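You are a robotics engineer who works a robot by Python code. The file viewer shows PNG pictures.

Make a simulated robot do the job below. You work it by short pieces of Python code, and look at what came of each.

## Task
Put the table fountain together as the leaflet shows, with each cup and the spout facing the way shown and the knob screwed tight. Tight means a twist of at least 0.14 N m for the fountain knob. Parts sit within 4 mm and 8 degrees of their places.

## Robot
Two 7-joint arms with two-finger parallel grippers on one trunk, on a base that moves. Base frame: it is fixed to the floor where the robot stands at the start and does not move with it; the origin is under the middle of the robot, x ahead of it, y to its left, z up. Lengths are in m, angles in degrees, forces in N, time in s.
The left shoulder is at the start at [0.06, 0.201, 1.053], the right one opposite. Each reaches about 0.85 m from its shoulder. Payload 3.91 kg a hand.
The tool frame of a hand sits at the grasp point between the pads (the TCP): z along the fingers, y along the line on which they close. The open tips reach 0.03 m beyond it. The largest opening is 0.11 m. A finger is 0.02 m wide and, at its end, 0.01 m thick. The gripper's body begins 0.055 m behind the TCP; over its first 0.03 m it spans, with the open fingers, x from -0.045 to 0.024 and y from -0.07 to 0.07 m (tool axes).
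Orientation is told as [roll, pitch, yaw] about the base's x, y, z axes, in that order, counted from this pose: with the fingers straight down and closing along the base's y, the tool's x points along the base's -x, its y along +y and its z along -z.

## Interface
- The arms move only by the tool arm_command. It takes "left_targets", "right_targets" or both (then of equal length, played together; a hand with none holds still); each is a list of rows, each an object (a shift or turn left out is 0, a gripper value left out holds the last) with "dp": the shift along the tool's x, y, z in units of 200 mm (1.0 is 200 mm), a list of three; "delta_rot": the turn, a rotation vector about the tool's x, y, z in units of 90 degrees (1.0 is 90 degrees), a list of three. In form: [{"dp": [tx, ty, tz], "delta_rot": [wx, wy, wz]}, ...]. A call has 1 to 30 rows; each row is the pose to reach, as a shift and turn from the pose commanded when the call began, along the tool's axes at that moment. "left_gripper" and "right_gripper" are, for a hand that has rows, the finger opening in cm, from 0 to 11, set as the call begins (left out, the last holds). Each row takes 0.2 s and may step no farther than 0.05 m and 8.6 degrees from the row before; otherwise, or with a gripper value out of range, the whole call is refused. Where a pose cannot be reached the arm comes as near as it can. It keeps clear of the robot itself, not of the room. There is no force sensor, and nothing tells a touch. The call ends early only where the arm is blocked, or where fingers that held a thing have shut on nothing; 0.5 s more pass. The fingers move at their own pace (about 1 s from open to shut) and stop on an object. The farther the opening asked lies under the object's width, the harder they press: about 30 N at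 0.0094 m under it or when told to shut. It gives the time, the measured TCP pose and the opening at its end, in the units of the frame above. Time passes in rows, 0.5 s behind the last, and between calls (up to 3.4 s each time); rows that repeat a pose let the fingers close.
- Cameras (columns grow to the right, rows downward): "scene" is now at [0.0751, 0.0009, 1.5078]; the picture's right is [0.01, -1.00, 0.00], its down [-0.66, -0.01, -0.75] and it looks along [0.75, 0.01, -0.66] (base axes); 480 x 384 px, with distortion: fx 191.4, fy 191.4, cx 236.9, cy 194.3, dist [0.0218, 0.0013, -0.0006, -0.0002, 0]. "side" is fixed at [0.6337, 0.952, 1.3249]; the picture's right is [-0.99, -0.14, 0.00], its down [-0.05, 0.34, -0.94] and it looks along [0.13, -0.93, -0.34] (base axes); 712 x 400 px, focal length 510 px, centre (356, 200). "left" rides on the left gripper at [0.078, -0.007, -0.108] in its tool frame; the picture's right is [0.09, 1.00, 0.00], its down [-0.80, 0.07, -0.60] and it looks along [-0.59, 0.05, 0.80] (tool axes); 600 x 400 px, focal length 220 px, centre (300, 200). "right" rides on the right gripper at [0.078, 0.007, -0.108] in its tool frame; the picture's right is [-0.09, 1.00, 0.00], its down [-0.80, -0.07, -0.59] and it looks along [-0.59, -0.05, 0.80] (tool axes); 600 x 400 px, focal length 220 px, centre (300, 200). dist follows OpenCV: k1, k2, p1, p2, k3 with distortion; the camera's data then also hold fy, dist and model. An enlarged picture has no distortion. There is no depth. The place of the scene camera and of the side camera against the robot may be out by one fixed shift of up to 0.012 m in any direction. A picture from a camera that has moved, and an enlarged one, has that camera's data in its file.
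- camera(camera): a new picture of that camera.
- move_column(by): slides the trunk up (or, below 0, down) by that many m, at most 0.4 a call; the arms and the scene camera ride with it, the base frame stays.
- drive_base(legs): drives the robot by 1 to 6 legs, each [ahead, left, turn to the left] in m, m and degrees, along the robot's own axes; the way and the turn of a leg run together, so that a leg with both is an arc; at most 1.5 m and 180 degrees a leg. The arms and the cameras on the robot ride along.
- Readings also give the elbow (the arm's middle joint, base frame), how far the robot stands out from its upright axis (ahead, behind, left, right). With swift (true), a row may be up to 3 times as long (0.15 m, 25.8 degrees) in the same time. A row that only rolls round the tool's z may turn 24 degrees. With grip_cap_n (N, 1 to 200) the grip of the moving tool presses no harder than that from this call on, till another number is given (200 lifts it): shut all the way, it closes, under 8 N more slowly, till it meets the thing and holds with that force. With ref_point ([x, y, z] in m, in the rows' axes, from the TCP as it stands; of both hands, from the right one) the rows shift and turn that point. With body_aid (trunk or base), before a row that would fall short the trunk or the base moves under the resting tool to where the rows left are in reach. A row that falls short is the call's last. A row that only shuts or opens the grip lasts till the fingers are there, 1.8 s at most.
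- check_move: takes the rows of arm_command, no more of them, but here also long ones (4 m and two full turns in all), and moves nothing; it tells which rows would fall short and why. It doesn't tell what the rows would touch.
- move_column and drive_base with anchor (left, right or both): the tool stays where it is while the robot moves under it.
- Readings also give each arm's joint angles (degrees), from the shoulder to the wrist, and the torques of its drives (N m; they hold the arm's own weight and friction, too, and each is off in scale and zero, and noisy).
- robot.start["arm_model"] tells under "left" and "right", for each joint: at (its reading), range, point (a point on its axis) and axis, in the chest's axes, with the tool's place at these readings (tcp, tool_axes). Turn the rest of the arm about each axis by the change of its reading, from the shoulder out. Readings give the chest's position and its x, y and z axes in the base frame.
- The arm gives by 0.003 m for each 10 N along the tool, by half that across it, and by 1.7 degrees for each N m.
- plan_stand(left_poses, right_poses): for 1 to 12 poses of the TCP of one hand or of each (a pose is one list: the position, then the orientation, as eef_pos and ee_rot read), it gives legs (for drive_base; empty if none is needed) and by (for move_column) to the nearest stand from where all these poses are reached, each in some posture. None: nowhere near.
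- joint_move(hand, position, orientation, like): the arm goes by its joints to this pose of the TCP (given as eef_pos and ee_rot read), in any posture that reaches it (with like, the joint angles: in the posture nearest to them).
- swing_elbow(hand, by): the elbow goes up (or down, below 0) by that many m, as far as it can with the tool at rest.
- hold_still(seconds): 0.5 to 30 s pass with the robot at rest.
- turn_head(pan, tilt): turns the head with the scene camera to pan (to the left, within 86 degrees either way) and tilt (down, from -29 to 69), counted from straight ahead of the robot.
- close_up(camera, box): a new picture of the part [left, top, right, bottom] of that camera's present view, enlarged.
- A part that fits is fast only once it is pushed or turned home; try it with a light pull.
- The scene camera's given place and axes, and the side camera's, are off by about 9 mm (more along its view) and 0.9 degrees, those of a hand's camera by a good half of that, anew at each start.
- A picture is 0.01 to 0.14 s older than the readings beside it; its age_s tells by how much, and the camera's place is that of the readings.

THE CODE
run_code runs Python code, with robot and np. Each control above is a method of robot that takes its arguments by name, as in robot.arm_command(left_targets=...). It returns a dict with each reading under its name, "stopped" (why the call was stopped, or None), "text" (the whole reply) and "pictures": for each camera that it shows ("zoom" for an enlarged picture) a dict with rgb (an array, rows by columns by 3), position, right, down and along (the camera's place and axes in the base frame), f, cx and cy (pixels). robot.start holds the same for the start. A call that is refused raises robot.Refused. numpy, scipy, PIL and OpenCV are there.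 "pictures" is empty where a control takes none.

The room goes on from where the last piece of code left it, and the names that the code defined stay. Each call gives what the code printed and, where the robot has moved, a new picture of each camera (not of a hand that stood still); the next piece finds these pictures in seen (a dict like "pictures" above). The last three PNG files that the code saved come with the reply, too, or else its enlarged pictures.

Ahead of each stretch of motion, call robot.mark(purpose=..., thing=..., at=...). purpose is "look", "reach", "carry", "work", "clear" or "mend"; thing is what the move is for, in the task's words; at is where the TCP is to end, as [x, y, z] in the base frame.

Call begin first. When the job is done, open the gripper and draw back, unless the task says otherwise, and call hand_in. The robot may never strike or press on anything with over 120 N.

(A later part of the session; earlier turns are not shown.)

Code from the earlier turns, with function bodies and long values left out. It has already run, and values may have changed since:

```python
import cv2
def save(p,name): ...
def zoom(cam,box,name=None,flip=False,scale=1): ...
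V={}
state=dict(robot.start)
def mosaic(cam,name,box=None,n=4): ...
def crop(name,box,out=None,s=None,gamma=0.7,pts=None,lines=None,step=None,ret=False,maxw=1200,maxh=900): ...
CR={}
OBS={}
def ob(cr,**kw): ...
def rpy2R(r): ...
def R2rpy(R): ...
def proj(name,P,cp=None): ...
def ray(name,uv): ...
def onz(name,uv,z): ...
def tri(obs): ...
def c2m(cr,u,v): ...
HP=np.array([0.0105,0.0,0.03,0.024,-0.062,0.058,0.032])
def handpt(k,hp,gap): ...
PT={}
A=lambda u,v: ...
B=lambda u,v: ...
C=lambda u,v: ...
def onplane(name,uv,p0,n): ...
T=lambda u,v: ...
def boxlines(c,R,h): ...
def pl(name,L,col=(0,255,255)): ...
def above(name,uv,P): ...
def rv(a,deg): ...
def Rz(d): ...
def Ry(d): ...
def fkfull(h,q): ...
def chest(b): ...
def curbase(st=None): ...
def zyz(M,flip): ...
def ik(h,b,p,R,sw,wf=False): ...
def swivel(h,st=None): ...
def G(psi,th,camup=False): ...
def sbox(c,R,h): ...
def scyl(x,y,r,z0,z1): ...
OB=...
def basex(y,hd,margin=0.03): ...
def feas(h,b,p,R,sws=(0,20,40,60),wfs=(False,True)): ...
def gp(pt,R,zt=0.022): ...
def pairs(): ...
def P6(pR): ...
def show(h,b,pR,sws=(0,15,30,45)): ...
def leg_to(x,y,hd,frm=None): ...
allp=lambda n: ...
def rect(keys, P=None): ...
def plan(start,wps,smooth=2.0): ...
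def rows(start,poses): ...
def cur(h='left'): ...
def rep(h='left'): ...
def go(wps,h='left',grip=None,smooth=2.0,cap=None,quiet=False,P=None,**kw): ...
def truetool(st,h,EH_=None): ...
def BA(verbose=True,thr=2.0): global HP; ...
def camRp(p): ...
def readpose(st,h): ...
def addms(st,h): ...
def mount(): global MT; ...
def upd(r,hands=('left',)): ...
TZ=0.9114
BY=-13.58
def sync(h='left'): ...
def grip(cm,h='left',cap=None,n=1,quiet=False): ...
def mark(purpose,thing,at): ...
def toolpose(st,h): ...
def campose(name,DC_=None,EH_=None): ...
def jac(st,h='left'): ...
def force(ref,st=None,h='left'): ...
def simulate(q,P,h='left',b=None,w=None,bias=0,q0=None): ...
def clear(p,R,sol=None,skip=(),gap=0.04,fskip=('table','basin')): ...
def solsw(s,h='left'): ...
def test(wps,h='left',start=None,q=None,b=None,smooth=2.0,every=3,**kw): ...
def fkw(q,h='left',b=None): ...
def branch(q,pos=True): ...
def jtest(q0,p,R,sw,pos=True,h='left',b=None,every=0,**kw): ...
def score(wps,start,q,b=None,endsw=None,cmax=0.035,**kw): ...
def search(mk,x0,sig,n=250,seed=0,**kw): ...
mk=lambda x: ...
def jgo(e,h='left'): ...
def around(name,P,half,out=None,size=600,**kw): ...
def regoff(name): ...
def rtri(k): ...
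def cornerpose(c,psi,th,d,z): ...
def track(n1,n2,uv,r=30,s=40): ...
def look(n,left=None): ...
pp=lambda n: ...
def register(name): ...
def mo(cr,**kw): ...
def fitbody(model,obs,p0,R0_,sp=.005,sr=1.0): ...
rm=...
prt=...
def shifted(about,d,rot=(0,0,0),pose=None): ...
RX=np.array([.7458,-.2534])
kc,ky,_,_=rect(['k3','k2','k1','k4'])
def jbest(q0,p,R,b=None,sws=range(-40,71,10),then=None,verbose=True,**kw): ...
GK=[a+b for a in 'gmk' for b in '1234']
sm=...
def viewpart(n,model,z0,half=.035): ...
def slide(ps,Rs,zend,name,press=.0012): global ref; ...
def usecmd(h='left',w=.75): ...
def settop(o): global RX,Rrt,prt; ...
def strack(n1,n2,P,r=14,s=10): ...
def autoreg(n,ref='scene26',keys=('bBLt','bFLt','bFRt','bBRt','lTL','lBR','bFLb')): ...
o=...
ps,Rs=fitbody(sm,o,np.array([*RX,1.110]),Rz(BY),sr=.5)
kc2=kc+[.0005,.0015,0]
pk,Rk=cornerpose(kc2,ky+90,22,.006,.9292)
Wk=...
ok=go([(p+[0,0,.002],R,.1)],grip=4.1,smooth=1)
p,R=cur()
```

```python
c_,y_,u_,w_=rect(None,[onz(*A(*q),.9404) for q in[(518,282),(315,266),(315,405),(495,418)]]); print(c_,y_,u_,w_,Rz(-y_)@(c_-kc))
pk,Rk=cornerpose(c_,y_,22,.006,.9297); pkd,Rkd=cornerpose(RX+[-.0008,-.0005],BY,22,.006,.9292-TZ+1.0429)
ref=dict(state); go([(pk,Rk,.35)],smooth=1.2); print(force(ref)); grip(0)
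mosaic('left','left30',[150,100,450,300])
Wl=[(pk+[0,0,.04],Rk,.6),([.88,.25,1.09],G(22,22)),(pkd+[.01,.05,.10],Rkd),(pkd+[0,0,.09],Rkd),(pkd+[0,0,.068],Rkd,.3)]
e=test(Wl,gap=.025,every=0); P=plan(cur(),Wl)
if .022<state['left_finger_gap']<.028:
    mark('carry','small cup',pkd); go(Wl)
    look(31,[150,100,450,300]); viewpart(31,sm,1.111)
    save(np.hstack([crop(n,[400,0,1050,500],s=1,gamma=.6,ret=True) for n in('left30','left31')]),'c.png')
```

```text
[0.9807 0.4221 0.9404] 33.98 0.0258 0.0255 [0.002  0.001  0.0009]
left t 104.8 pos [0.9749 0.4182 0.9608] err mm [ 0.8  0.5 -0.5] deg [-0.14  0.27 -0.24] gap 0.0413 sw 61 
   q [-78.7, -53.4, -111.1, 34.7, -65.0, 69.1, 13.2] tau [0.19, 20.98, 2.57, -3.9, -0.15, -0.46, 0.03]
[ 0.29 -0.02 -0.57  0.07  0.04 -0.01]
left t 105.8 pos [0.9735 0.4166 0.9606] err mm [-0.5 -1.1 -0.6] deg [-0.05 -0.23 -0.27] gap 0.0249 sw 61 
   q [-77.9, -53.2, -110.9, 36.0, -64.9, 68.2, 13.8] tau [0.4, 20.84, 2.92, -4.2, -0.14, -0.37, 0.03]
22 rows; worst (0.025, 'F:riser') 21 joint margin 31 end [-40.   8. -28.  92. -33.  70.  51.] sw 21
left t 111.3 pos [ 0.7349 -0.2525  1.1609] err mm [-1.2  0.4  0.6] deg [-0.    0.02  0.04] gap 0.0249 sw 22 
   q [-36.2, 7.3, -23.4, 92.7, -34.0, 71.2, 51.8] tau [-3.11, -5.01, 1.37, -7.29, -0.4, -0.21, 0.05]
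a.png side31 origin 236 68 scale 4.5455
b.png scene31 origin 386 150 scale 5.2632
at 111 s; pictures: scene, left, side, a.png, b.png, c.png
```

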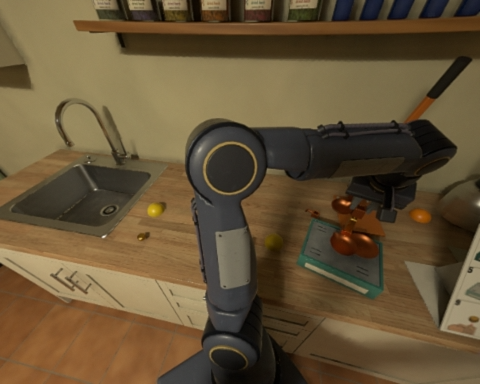

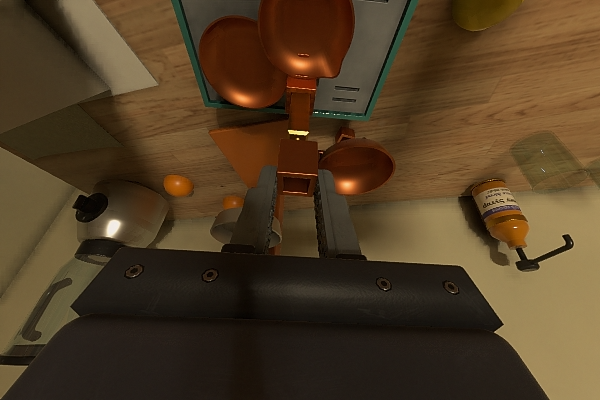

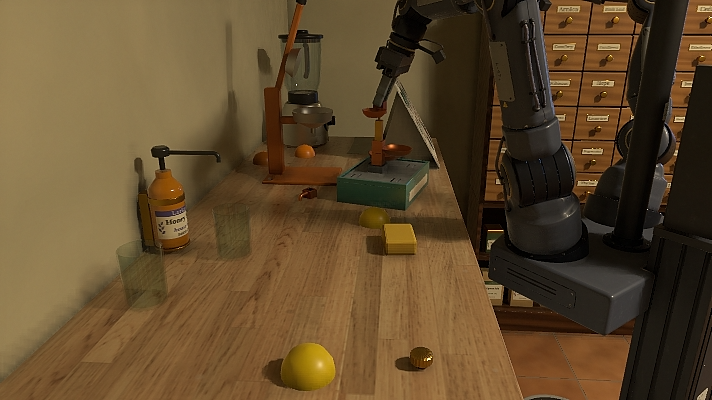

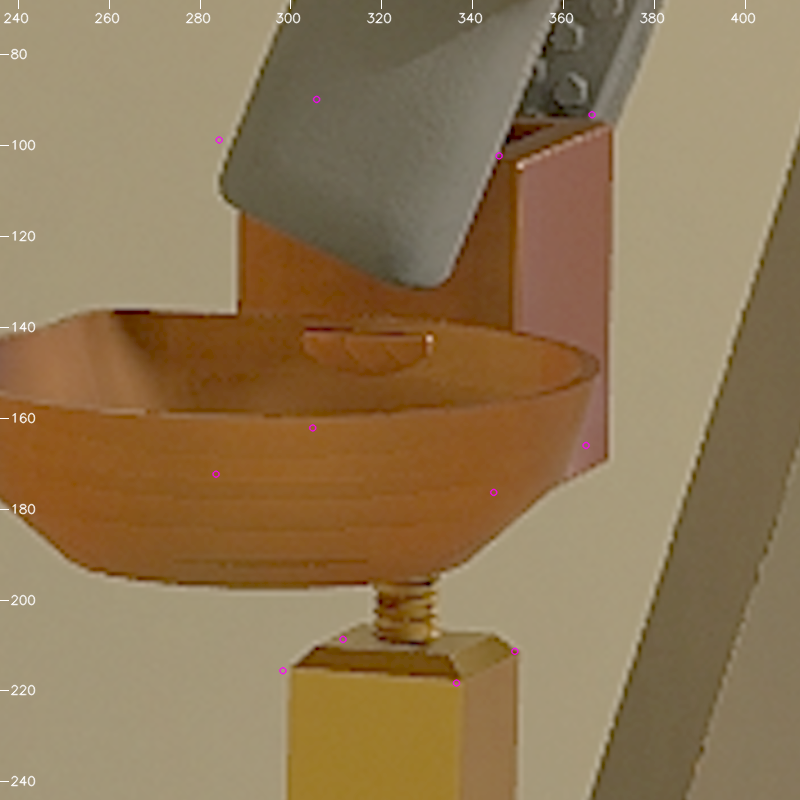

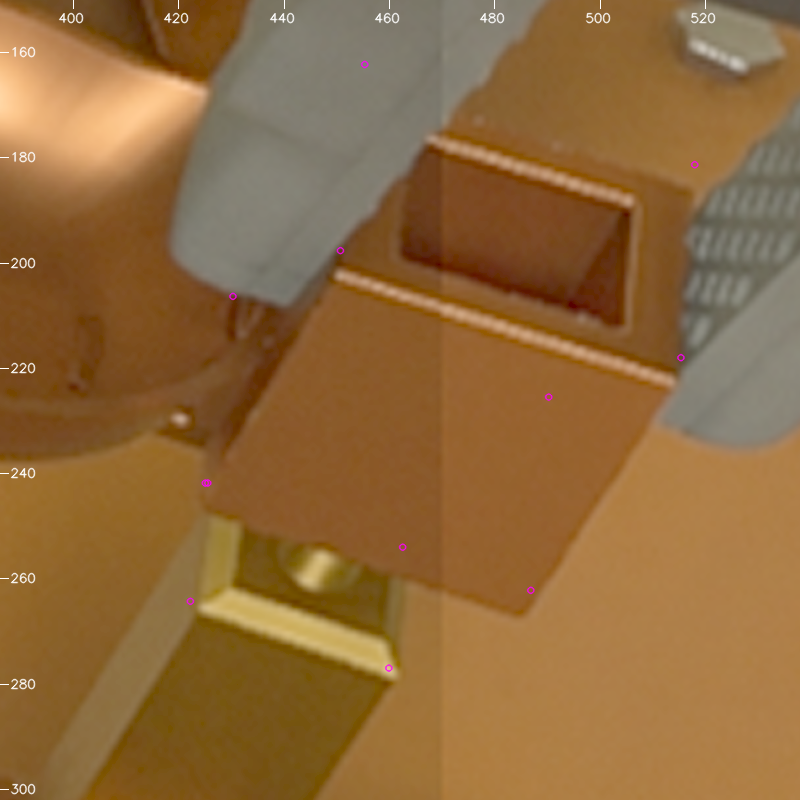

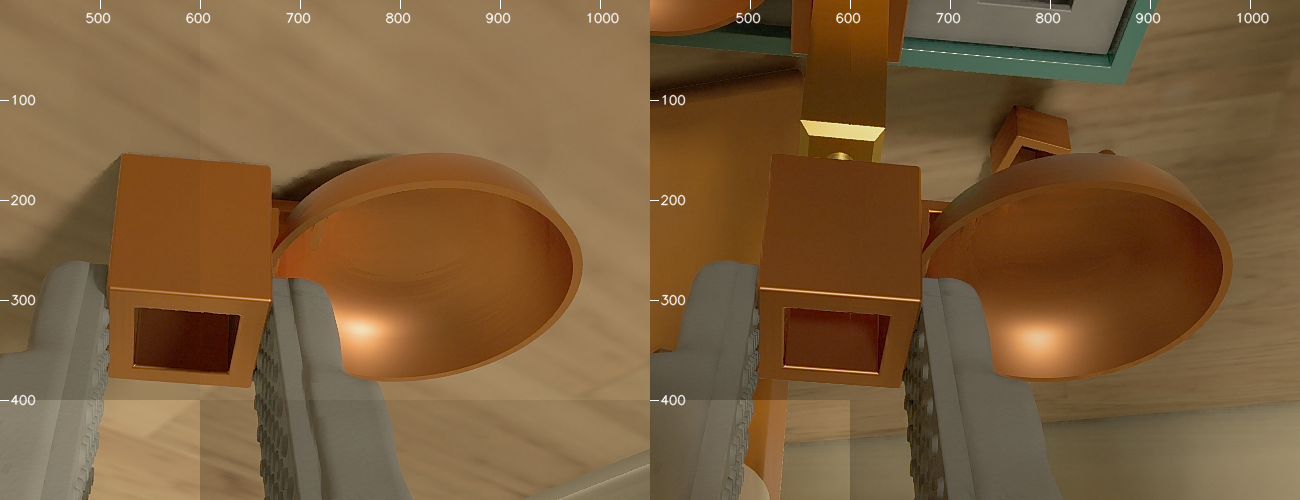

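```python
autoreg('scene31')
settop(mo('a.png',BL=(289,668),FL=(464,681),FR=(519,648))+mo('b.png',FL=(198,609),FR=(400,678)))
o=mo('a.png',FLt=(517,167),FRt=(613,125),FRb=(609,458))+mo('b.png',FLt=(334,272),FRt=(677,383),BRt=(694,189),FLb=(200,506),FRb=(525,617))
ps,Rs=fitbody(sm,o,np.array([*RX,1.110]),Rz(BY),sr=.5)
slide(ps,Rs,1.0435,'small cup')
look(32); crop('side32',[170,100,520,560],'a.png',s=2,gamma=.5)
```

```text
scene31 ['bBLt', 'bFRt', 'bBRt', 'lTL', 'lBR', 'bFLb']
reg scene31 [-0.2  0.   0. ] [-0.    0.02  0.01] max res 0.3
fit d mm [-0.59 -0.69 -0.02] deg [-0.03 -0.2   0.08] sd [0.16 0.25 0.17] [0.61 0.59 0.61] 
 res [ 0.3  0.3  0.   0.3  0.7  0.6  0.5 -0.6 -0.1 -1.1]
riser top [ 0.7441 -0.255   1.0948]
fit d mm [-1.48  0.99 -0.11] deg [ 0.09  0.28 -0.39] sd [0.18 0.19 0.15] [0.31 0.35 0.34] 
 res [ 0.6  0.5  0.3  0.6  0.1  0.2  0.4 -0.1 -0.1 -0.5 -0.3 -0.2  0.1 -0.3  0.2 -0.7]
correct [ 1.67 -0.62  0.  ] [-0.09 -0.28  0.49]
left t 112.7 pos [ 0.7379 -0.254   1.1365] err mm [ 0.5 -0.2  0.2] deg [-0.34  0.24 -0.11] gap 0.0249 sw 21 
   q [-35.1, 8.0, -24.0, 96.2, -34.4, 66.6, 53.5] tau [-2.86, -5.5, 1.27, -7.26, -0.46, -0.3, 0.06]
[ 0.37  0.43  0.04 -0.11 -0.01 -0.03]
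left t 113.8 pos [ 0.7369 -0.2533  1.0963] err mm [-0.5  0.5  3.7] deg [-0.23 -0.04 -0.04] gap 0.0249 sw 18 
   q [-37.8, 9.9, -29.8, 101.9, -34.6, 58.6, 55.2] tau [-2.8, -2.43, 0.76, -3.95, 0.4, -0.05, 0.12]
[-0.81 -1.31 -9.78 -0.09 -0.01  0.04]
a.png side32 origin 170 100 scale 2
at 114 s; pictures: scene, left, side, a.png
```

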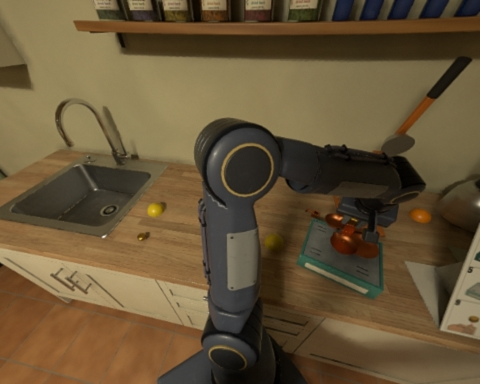

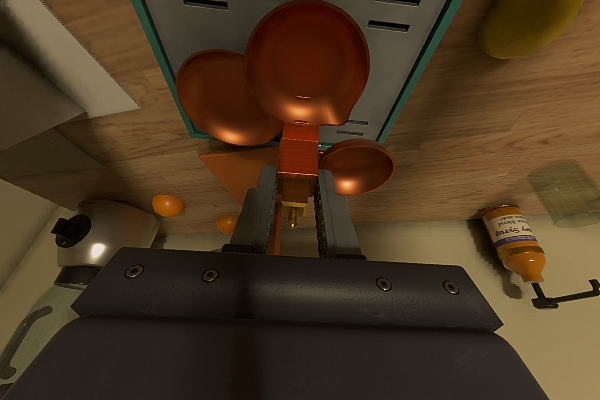

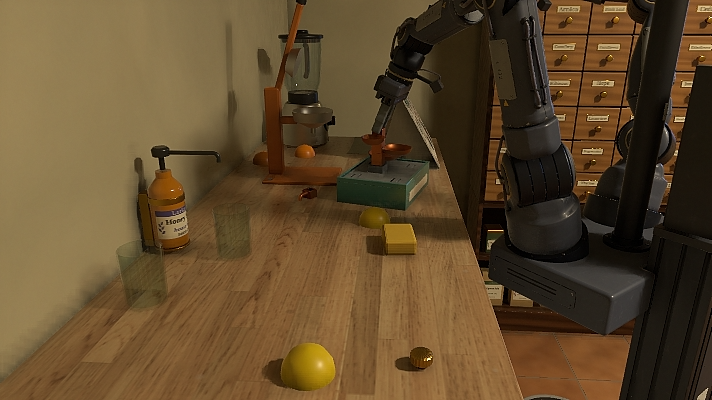

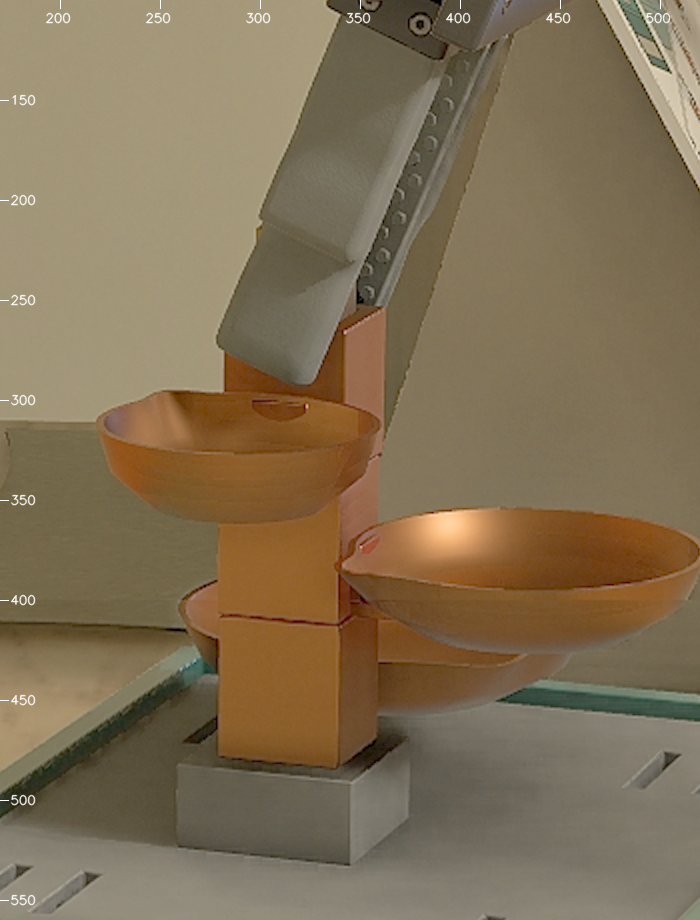

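```python
for n_,d,r_,z in(('big',(0,-.056),.043,1.0),('mid',(-.05,0),.037,1.03),('small',(0,.042),.029,1.06)):
    c=RX+Rz(BY)[:2,:2]@d; OB[n_]=scyl(*c,r_,z-.015,z+.004)
sc_,sy_,u_,w_=rect(['s4','s3','s2','s1']); print(sc_,sy_,u_,w_)
HELD=np.zeros((0,4)); p,R=cur()
for k,th in((0,0),(-180,0),(-180,8)):
    psp,Rsp=cornerpose(sc_,sy_+k,th,.01-th*.0003,.9155); psd,Rsd=cornerpose(RX,BY+90+k,th,.01-th*.0003,.9155-TZ+1.0755)
    Ws=[(p+[0,0,.04],R,.7),(p+[0,0,.07],R),(psp+[-.04,.02,.17],G(sy_+k*.95,th)),(psp+[0,0,.07],Rsp),(psp+[0,0,.035],Rsp,.5)]
    e=test(Ws,gap=.04,every=4); e=test([(psp,Rsp,.4)],**e,every=0)
    Wt=[(psp+[0,0,.05],Rsp,.7),(psp+[-.04,0,.18],Rsp),(psd+[.02,.01,.065],Rsd),(psd+[0,0,.05],Rsd),(psd+[0,0,.033],Rsd,.3)]
    e=test(Wt,**e,gap=.025,every=0); print()
```

```text
[ 0.9073 -0.2029  0.9296] 64.51 0.0253 0.025
  0 [ 0.737 -0.254  1.1  ] [-38.  10. -30. 101. -34.  59.  55.] sw 18 (0.0, 'F:riser')
  4 [ 0.763 -0.24   1.153] [-36.  12. -32.  88. -28.  73.  59.] sw 18 (0.023, 'F:riser')
  8 [ 0.815 -0.211  1.134] [-26.  20. -37.  77. -15.  78.  73.] sw 10 (0.044, 'F:small')
  12 [ 0.868 -0.187  1.106] [-12.  29. -41.  65.  -0.  84.  86.] sw 0 (0.061, 'F:small')
  16 [ 0.907 -0.203  0.986] [ -3.  41. -38.  66.   6.  71.  84.] sw -6 (0.029, 'strainer')
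  17 [ 0.907 -0.203  0.98 ] [ -2.  42. -38.  66.   7.  70.  84.] sw -6 (0.029, 'strainer')
18 rows; worst (0.0, 'F:riser') 0 joint margin 31 end [ -2.  42. -38.  66.   7.  70.  84.] sw -6
4 rows; worst (0.028, 'strainer') 0 joint margin 46 end [ -1.  44. -37.  69.   8.  65.  83.] sw -7
11 rows; worst (0.007, 'F:riser') 10 joint margin 25 end [-37.  22. -44.  77.  -5.  85. 119.] sw 6

  0 [ 0.737 -0.254  1.1  ] [-38.  10. -30. 101. -34.  59.  55.] sw 18 (0.0, 'F:riser')
  4 [ 0.758 -0.242  1.155] [-34.   9. -29.  90. -27.  69.  28.] sw 21 (0.018, 'F:riser')
  8 [ 0.802 -0.219  1.139] [-21.  13. -28.  82. -15.  72. -18.] sw 17 (0.019, 'F:riser')
  12 [ 0.846 -0.195  1.123] [ -8.  21. -25.  70.  -9.  81. -60.] sw 12 (0.043, 'F:small')
  16 [ 0.899 -0.198  1.035] [  4.  34. -21.  64.  -7.  77. -86.] sw 7 (0.065, 'strainer')
  19 [ 0.907 -0.203  0.98 ] [  6.  38. -20.  66.  -6.  70. -89.] sw 6 (0.058, 'strainer')
20 rows; worst (0.0, 'F:riser') 0 joint margin 31 end [  6.  38. -20.  66.  -6.  70. -89.] sw 6
4 rows; worst (0.033, 'basin') 3 joint margin 46 end [  8.  41. -20.  69.  -6.  65. -89.] sw 6
11 rows; worst (0.007, 'F:riser') 10 joint margin 24 end [-21.  18. -20.  77. -14.  86. -54.] sw 17

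  0 [ 0.737 -0.254  1.1  ] [-38.  10. -30. 101. -34.  59.  55.] sw 18 (0.0, 'F:riser')
  4 [ 0.758 -0.242  1.155] [-34.   8. -29.  91. -27.  67.  29.] sw 22 (0.019, 'F:riser')
  8 [ 0.803 -0.218  1.14 ] [-21.  11. -29.  84. -12.  68. -20.] sw 18 (0.02, 'F:riser')
  12 [ 0.847 -0.193  1.124] [ -6.  19. -26.  72.  -2.  78. -64.] sw 12 (0.044, 'F:small')
  16 [ 0.9   -0.197  1.035] [  7.  33. -22.  64.   2.  77. -92.] sw 7 (0.073, 'small')
  19 [ 0.908 -0.201  0.982] [  9.  38. -21.  66.   3.  70. -95.] sw 5 (0.067, 'basin')
20 rows; worst (0.0, 'F:riser') 0 joint margin 32 end [  9.  38. -21.  66.   3.  70. -95.] sw 5
4 rows; worst (0.037, 'basin') 3 joint margin 45 end [ 11.  40. -21.  68.   3.  66. -96.] sw 5
11 rows; worst (0.008, 'F:riser') 10 joint margin 27 end [-19.  15. -21.  80.  -8.  81. -57.] sw 18
at 114 s; pictures: none, as the robot has not moved
```

```python
psp,Rsp=cornerpose(sc_,sy_,0,.01,.9155)
Ws=[(p+[0,0,.04],R,.7),(p+[0,0,.07],R),(psp+[-.04,.02,.17],G(sy_,0)),(psp+[0,0,.07],Rsp),(psp+[0,0,.035],Rsp,.5)]
mark('clear','small cup',p+[0,0,.07])
ok=go([(p+[0,0,.003],R,.1)],grip=4.1,smooth=1)
mark('reach','spout',psp)
if ok: go(Ws)
look(33,[150,0,450,300]); usecmd()
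crop('left33',[400,400,800,850],'a.png',s=2,gamma=.6,pts=[proj('left33',PT[k]) for k in('s1','s2','s3','s4')])
crop('side33',[170,100,520,560],'b.png',s=2,gamma=.5,pts=[proj('side33',PT['t'+k]) for k in rm])
```

```text
left t 114.6 pos [ 0.7364 -0.2526  1.0956] err mm [-1.   1.2  0. ] deg [-0.23  0.01 -0.11] gap 0.0409 sw 19 
   q [-37.9, 9.9, -29.7, 102.1, -34.7, 58.7, 55.4] tau [-2.82, -5.07, 1.3, -7.06, -0.27, -0.16, 0.02]
left t 118.6 pos [ 0.908  -0.2017  0.9792] err mm [ 0.7  1.1 -1.3] deg [-0.22  0.24 -0.03] gap 0.0409 sw -5 
   q [-2.1, 40.7, -37.0, 67.0, 5.7, 69.5, 84.1] tau [-5.42, -14.51, -0.96, -6.7, 0.02, -0.04, 0.03]
a.png left33 origin 400 400 scale 2
b.png side33 origin 170 100 scale 2
at 119 s; pictures: scene, left, side, a.png, b.png
```

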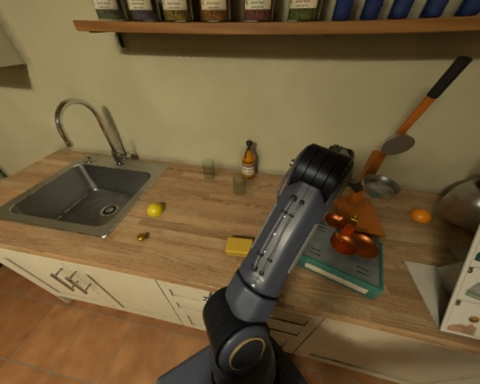

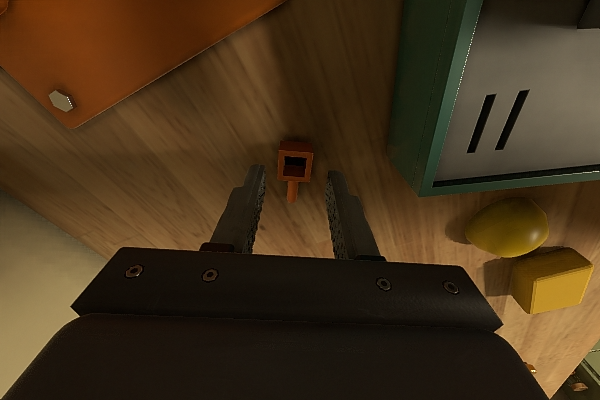

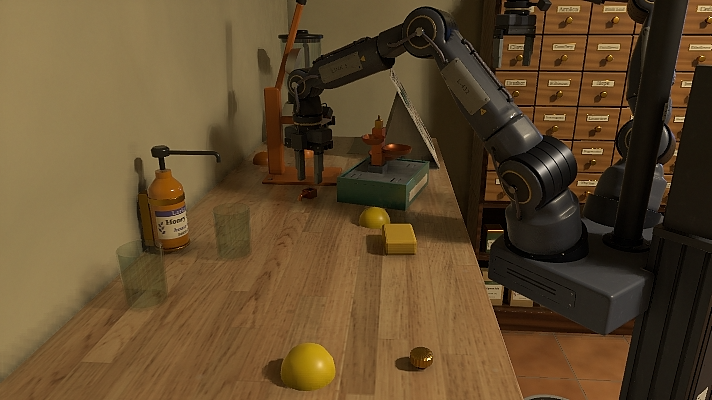

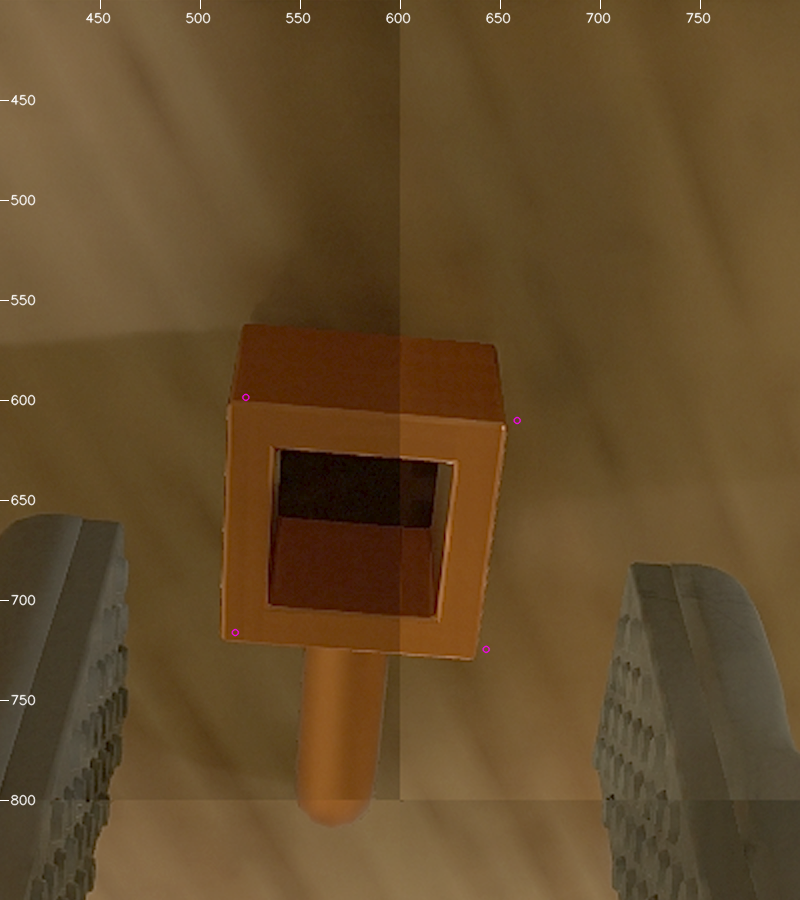

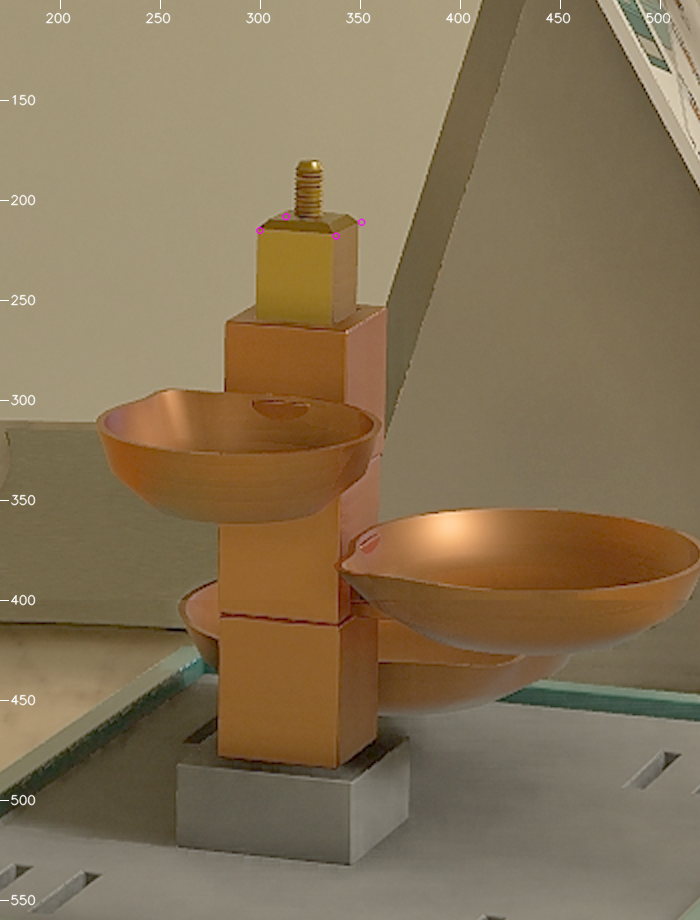

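```python
c_,y_,u_,w_=rect(None,[onz(*A(*q),.9305) for q in[(507,424),(229,402),(221,639),(474,660)]]); print(c_,y_,u_,w_)
psp,Rsp=cornerpose(c_,y_,0,.01,.9158); psd,Rsd=cornerpose(RX+[.001,0],BY+90,0,.01,.9155-TZ+1.0755)
go([(psp,Rsp,.35)],smooth=1.2); grip(0)
HELD=np.array([[0,0,.025,.016],[-.035,0,.025,.01]])
Wt=[(psp+[0,0,.05],Rsp,.7),(psp+[-.03,.01,.19],Rsp),(psd+[.03,.01,.068],Rsd),(psd+[0,0,.055],Rsd),(psd+[0,0,.034],Rsd,.3)]
e=test(Wt,gap=.025,every=2)
spm={k:v*[1,1,.0192/.0288] for k,v in sm.items()}
if .022<state['left_finger_gap']<.028:
    mark('carry','spout',psd); go(Wt)
    look(34,[150,100,450,300]); viewpart(34,spm,1.1095)
```

```text
[ 0.9086 -0.2031  0.9305] 64.31 0.0256 0.0254
left t 119.8 pos [ 0.908  -0.2027  0.9443] err mm [-0.6  0.5 -1.5] deg [-0.15  0.08  0.14] gap 0.0409 sw -6 
   q [-0.5, 43.3, -36.2, 69.0, 6.7, 64.9, 83.5] tau [-5.32, -15.42, -1.24, -6.4, -0.01, -0.03, -0.01]
left t 120.8 pos [ 0.908  -0.2023  0.9446] err mm [-0.6  0.8 -1.2] deg [ 0.03 -0.15  0.19] gap 0.0249 sw -6 
   q [-0.8, 43.1, -36.4, 69.3, 6.4, 64.4, 83.6] tau [-5.62, -15.79, -1.17, -6.59, -0.04, -0.02, -0.01]
  0 [ 0.909 -0.203  0.954] [ -1.  43. -36.  68.   6.  66.  84.] sw -6 (0.028, 'strainer')
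  2 [ 0.904 -0.202  1.012] [ -4.  39. -38.  65.   5.  74.  85.] sw -5 (0.042, 'strainer')
  4 [ 0.886 -0.196  1.098] [ -8.  33. -39.  60.   2.  85.  87.] sw -2 (0.078, 'F:small')
  6 [ 0.835 -0.215  1.153] [-19.  27. -41.  62.  -2.  91.  98.] sw 2 (0.065, 'F:small')
  8 [ 0.765 -0.248  1.168] [-33.  22. -42.  70.  -5.  91. 116.] sw 6 (0.023, 'F:riser')
  10 [ 0.745 -0.255  1.147] [-36.  21. -42.  77.  -6.  86. 120.] sw 7 (0.001, 'F:riser')
  11 [ 0.745 -0.255  1.144] [-36.  21. -42.  77.  -6.  86. 120.] sw 7 (-0.002, 'F:riser')
12 rows; worst (-0.002, 'F:riser') 11 joint margin 23 end [-36.  21. -42.  77.  -6.  86. 120.] sw 7
left t 123.6 pos [ 0.745  -0.255   1.1424] err mm [-0.1 -0.  -1.2] deg [-0.03  0.1  -0.24] gap 0.0249 sw 8 
   q [-35.8, 20.6, -41.2, 77.5, -6.6, 85.5, 120.2] tau [-4.31, -7.89, 0.18, -7.37, -0.08, -0.01, 0.08]
a.png side34 origin 238 72 scale 4.5455
b.png scene34 origin 386 153 scale 5.2632
at 124 s; pictures: scene, left, side, a.png, b.png
```

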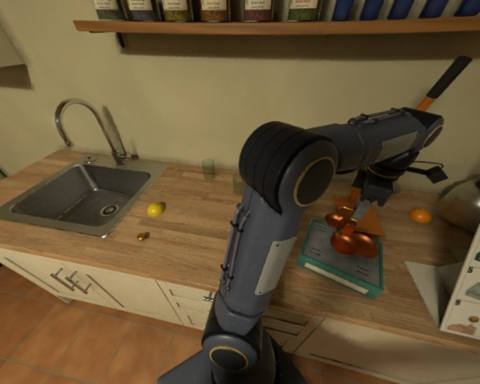

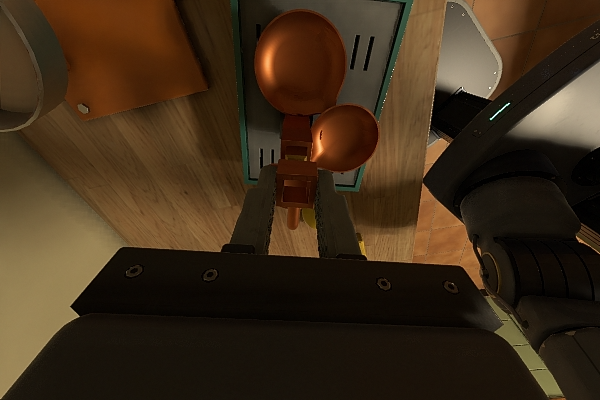

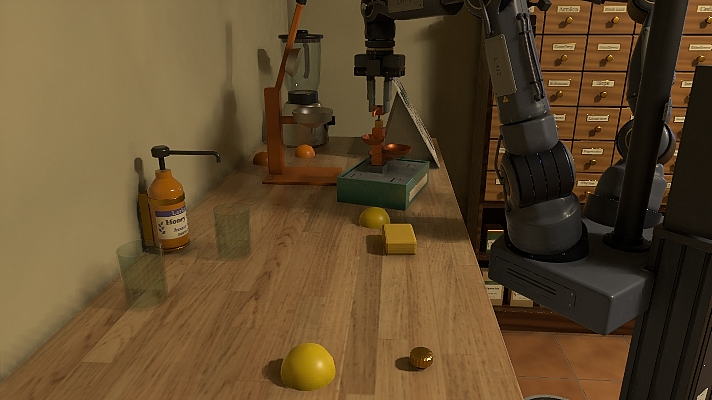

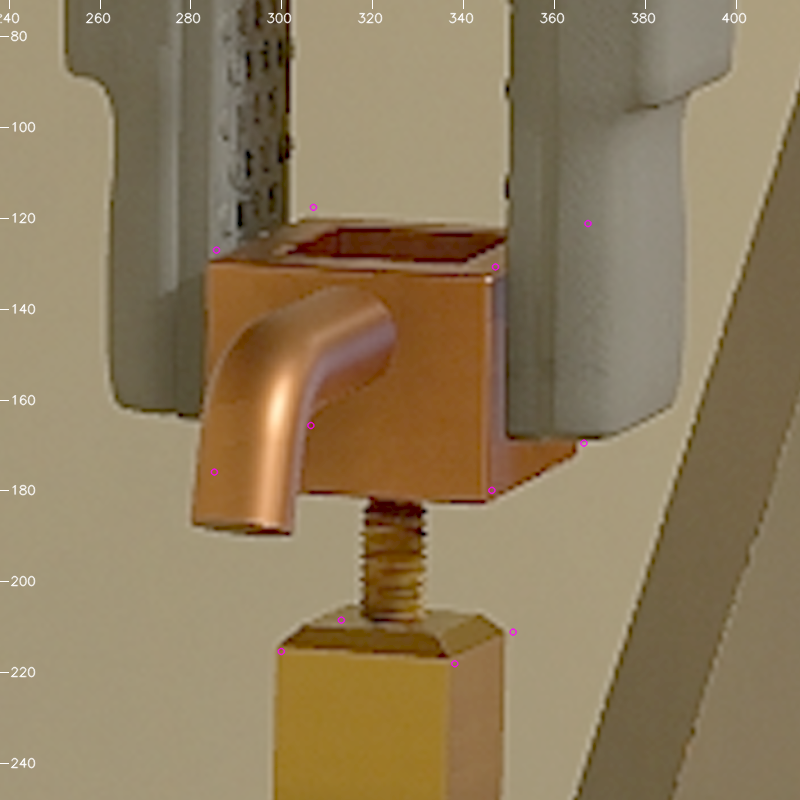

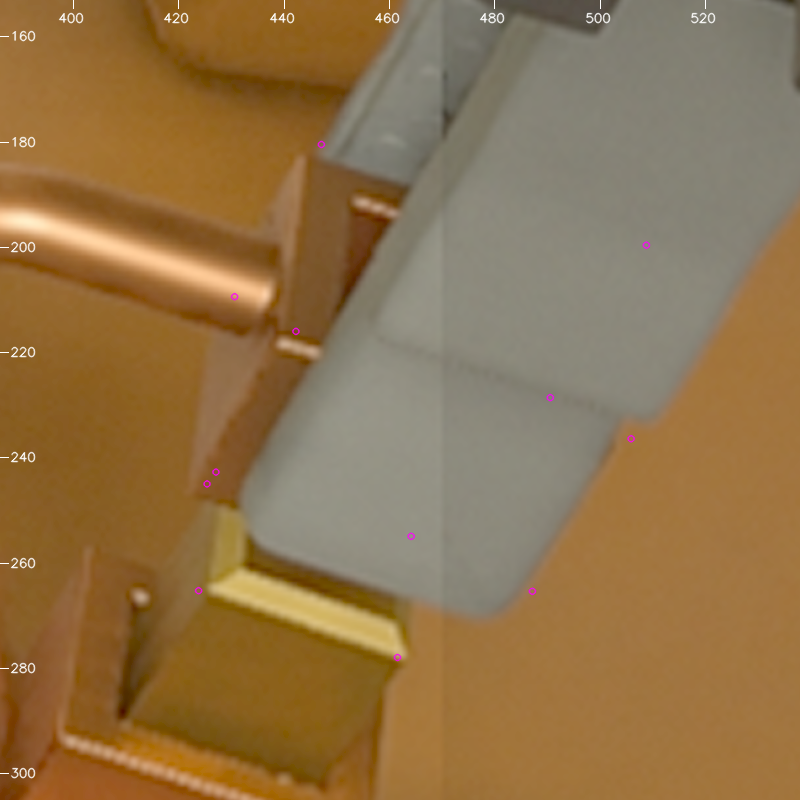

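```python
autoreg('scene34')
settop(mo('a.png',BL=(276,648),FL=(449,659),FR=(505,626))+mo('b.png',FL=(207,590),FR=(408,659)))
o=mo('a.png',BLt=(207,261),FLt=(490,278),FLb=(486,503),FRb=(577,454),BRt=(302,218))+mo('b.png',BLt=(303,155),FLt=(277,342),FLb=(190,493))
ps,Rs=fitbody(spm,o,np.array([*RX,1.1085]),Rz(BY),sr=.5)
slide(ps,Rs,1.0758,'spout',press=.001)
look(35); crop('side35',[200,100,480,400],'a.png',s=3,gamma=.5)
```

```text
scene34 ['bFRt', 'bBRt', 'lTL', 'lBR']
reg scene34 [-0.1  0.   0.1] [ 0.01  0.01 -0.  ] max res 0.2
fit d mm [ 0.5  -0.9   0.08] deg [-0.03 -0.07  0.05] sd [0.16 0.25 0.17] [0.61 0.59 0.61] 
 res [ 0.2  0.1  0.2  0.4  0.7  0.7  0.4 -0.7  0.  -1.2]
riser top [ 0.7446 -0.2559  1.0949]
fit d mm [-0.08  1.68 -0.05] deg [-0.36  0.02  0.48] sd [0.14 0.21 0.12] [0.34 0.33 0.33] 
 res [ 0.9  0.9  0.2  0.8  0.3  0.4  0.1  0.3  0.9  0.4 -0.  -1.6  0.5 -1.4  0.5 -1.2]
correct [ 0.47 -1.62  0.  ] [ 0.36 -0.02 -0.38]
left t 125.3 pos [ 0.7457 -0.2571  1.1111] err mm [ 0.6 -0.3  1.2] deg [0.05 0.12 0.23] gap 0.0249 sw 7 
   q [-34.7, 21.9, -41.1, 81.8, -6.1, 80.2, 120.1] tau [-4.35, -7.18, 0.16, -6.1, 0.1, 0.11, 0.07]
[-1.16  0.25 -3.09 -0.07 -0.02 -0.01]
a.png side35 origin 200 100 scale 3
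at 125 s; pictures: scene, left, side, a.png
```

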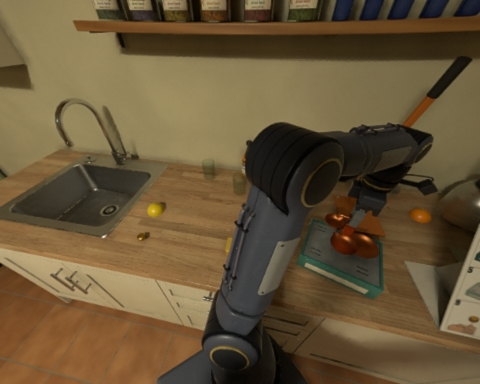

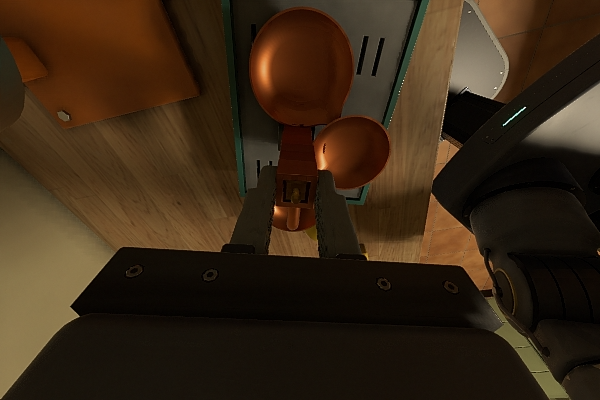

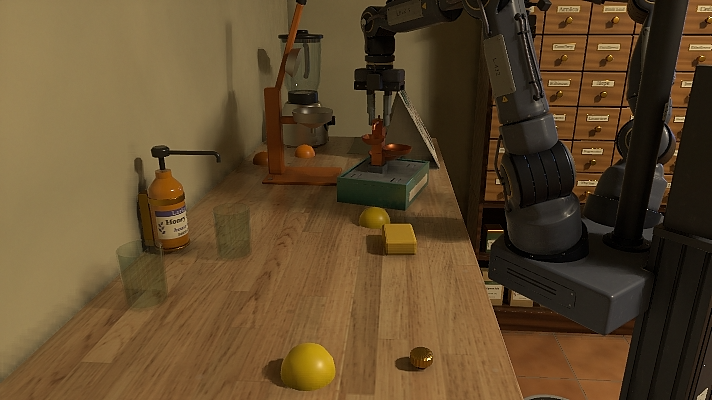

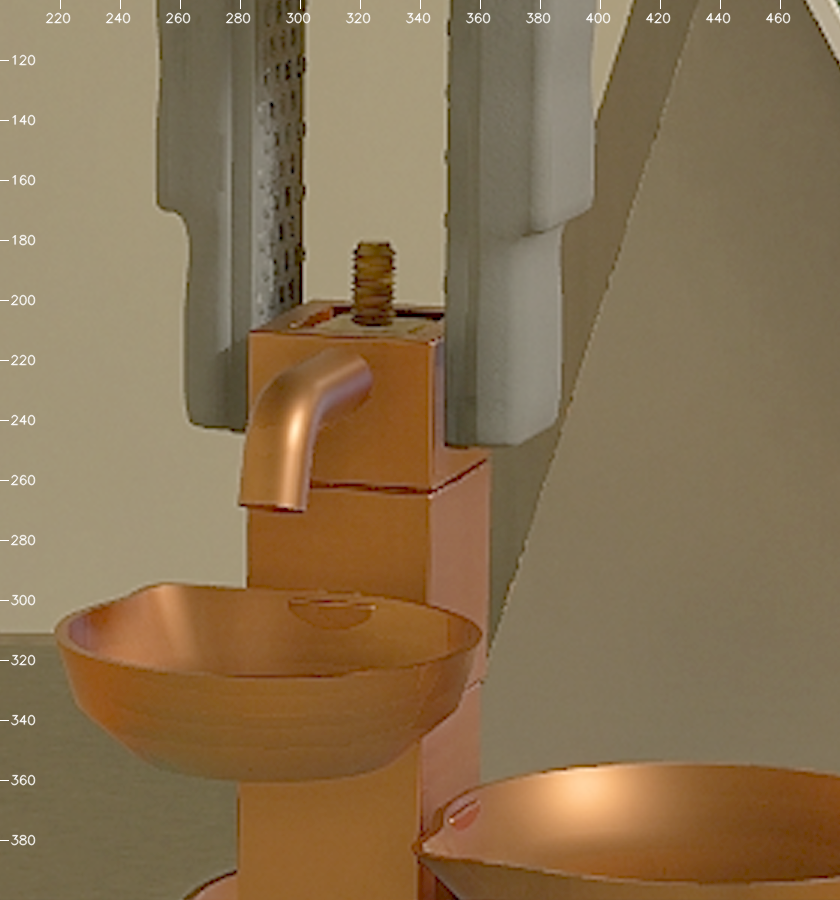

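```python
kt=tri([('side0k',(120+456/3.5,100+320/3.5)),('scene0',(100+403/1.5,100+740/1.5)),('right0',(1400+1038/1.2,560+146/1.2))]); print(kt)
HELD=np.zeros((0,4)); p,R=cur()
pn=np.array([kt[0],kt[1]+.001,TZ+.0335])
W1=[(p+[0,0,.03],R,.6),(p+[0,.01,.07],R)]
e0=test(W1,gap=.045,every=0)
for hd in(90,150,180,210,240):
    print(hd); e=jbest(e0['q'],pn+[0,0,.05],G(hd,0),then=[(pn,G(hd,0))],gap=.045,verbose=False)
for hd in (90,130,170):
    Rn=G(hd,0); Wn_=W1+[([.73,.1,1.15],G((76+hd)/2,0)),(pn+[.005,-.03,.10],Rn),(pn+[0,0,.06],Rn),(pn+[0,0,.035],Rn,.5)]
    test(Wn_,gap=.045,every=0)
```

```text
[0.6256 0.4119 0.9281]
4 rows; worst (0.005, 'F:riser') 0 joint margin 23 end [-36.  20. -41.  72.  -7.  92. 119.] sw 9
90
J [-36.  20. -41.  72.  -7.  92. 119.] -> [-14. -50. -78.  85. -56.  83.  64.] worst (0.045, 'F:riser') 0 margin 32
150
J [-36.  20. -41.  72.  -7.  92. 119.] -> [-12. -44. -85.  85. -48.  78. 120.] worst (0.045, 'F:riser') 0 margin 37
180
J [-36.  20. -41.  72.  -7.  92. 119.] -> [ -17.  -24. -112.   85.  -21.   66.  132.] worst (0.045, 'F:riser') 0 margin 35
210
J [-36.  20. -41.  72.  -7.  92. 119.] -> [ 72.  20. -58.  85.  31.  69. 124.] worst (0.033, 'F:riser') 1 margin 46
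240
J [-36.  20. -41.  72.  -7.  92. 119.] -> [ -14.  -50.  -78.   85.  -56.   83. -146.] worst (0.045, 'F:riser') 0 margin 26
21 rows; worst (0.005, 'F:riser') 0 joint margin 12 end [-20. -65. -65.  86. -74.  97.  72.] sw 83
21 rows; worst (0.005, 'F:riser') 0 joint margin 15 end [-18. -61. -69.  86. -69.  92. 110.] sw 76
21 rows; worst (0.005, 'F:riser') 0 joint margin 16 end [-16. -57. -74.  86. -64.  87. 148.] sw 69
at 125 s; pictures: none, as the robot has not moved
```

```python
Rn=G(165,0); Wn_=W1+[([.73,.1,1.15],G(120,0)),(pn+[.005,-.03,.10],Rn),(pn+[0,0,.06],Rn),(pn+[0,0,.03],Rn,.5)]
test(Wn_,gap=.045,every=0)
mark('clear','spout',p+[0,0,.07])
ok=grip(4.4)
mark('reach','knob',pn)
if ok: go(Wn_)
look(36,[150,0,450,300]); usecmd(); autoreg('scene36')
th=np.linspace(0,6.283,25)[:-1]; ring=lambda c,r_:np.array([c[0]+r_*np.cos(th),c[1]+r_*np.sin(th),c[2]+0*th]).T
crop('left36',[430,520,730,820],'a.png',s=3,gamma=.6,pts=[proj('left36',kt)])
save(np.hstack([around(n,prt+[0,0,.003],.02,None,size=600,gamma=.5,ret=True,pts=[proj(n,prt),proj(n,prt+[0,0,.0108])]) for n in('side36','scene36')]),'b.png')
mosaic('side','side36k',[365,310,483,376],6); p,R=cur(); crop('side36k',[150,60,520,400],'c.png',s=2.4,gamma=.6,pts=[proj('side36k',p+R@handpt(k,HP,state['left_finger_gap'])) for k in('tpp','tpm','tmp','tmm')]+[proj('side36k',kt)])
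```

```text
21 rows; worst (0.005, 'F:riser') 0 joint margin 16 end [-16. -58. -74.  86. -65.  87. 143.] sw 70
left t 126.1 pos [ 0.7446 -0.2566  1.1087] err mm [-0.6  0.2 -1.3] deg [0.02 0.08 0.24] gap 0.0442 sw 7 
   q [-34.7, 21.9, -41.1, 82.1, -6.1, 79.9, 120.1] tau [-3.57, -7.31, 0.2, -7.39, 0.05, 0.14, -0.01]
left t 131.3 pos [0.6248 0.4134 0.9748] err mm [-0.8  0.5 -0.1] deg [-0.   -0.14 -0.28] gap 0.0442 sw 62 
   q [-14.6, -53.0, -78.0, 86.5, -59.3, 82.5, 140.5] tau [3.93, 12.44, 5.26, -3.75, 0.02, -0.05, 0.03]
scene36 ['bFLt', 'bFRt', 'bBRt', 'lTL', 'lBR', 'bFLb']
reg scene36 [-0.4  0.4  0.4] [ 0.01  0.01 -0.02] max res 0.5
a.png left36 origin 430 520 scale 3
c.png side36k origin 150 60 scale 2.4
at 131 s; pictures: scene, left, side, a.png, b.png, c.png
```

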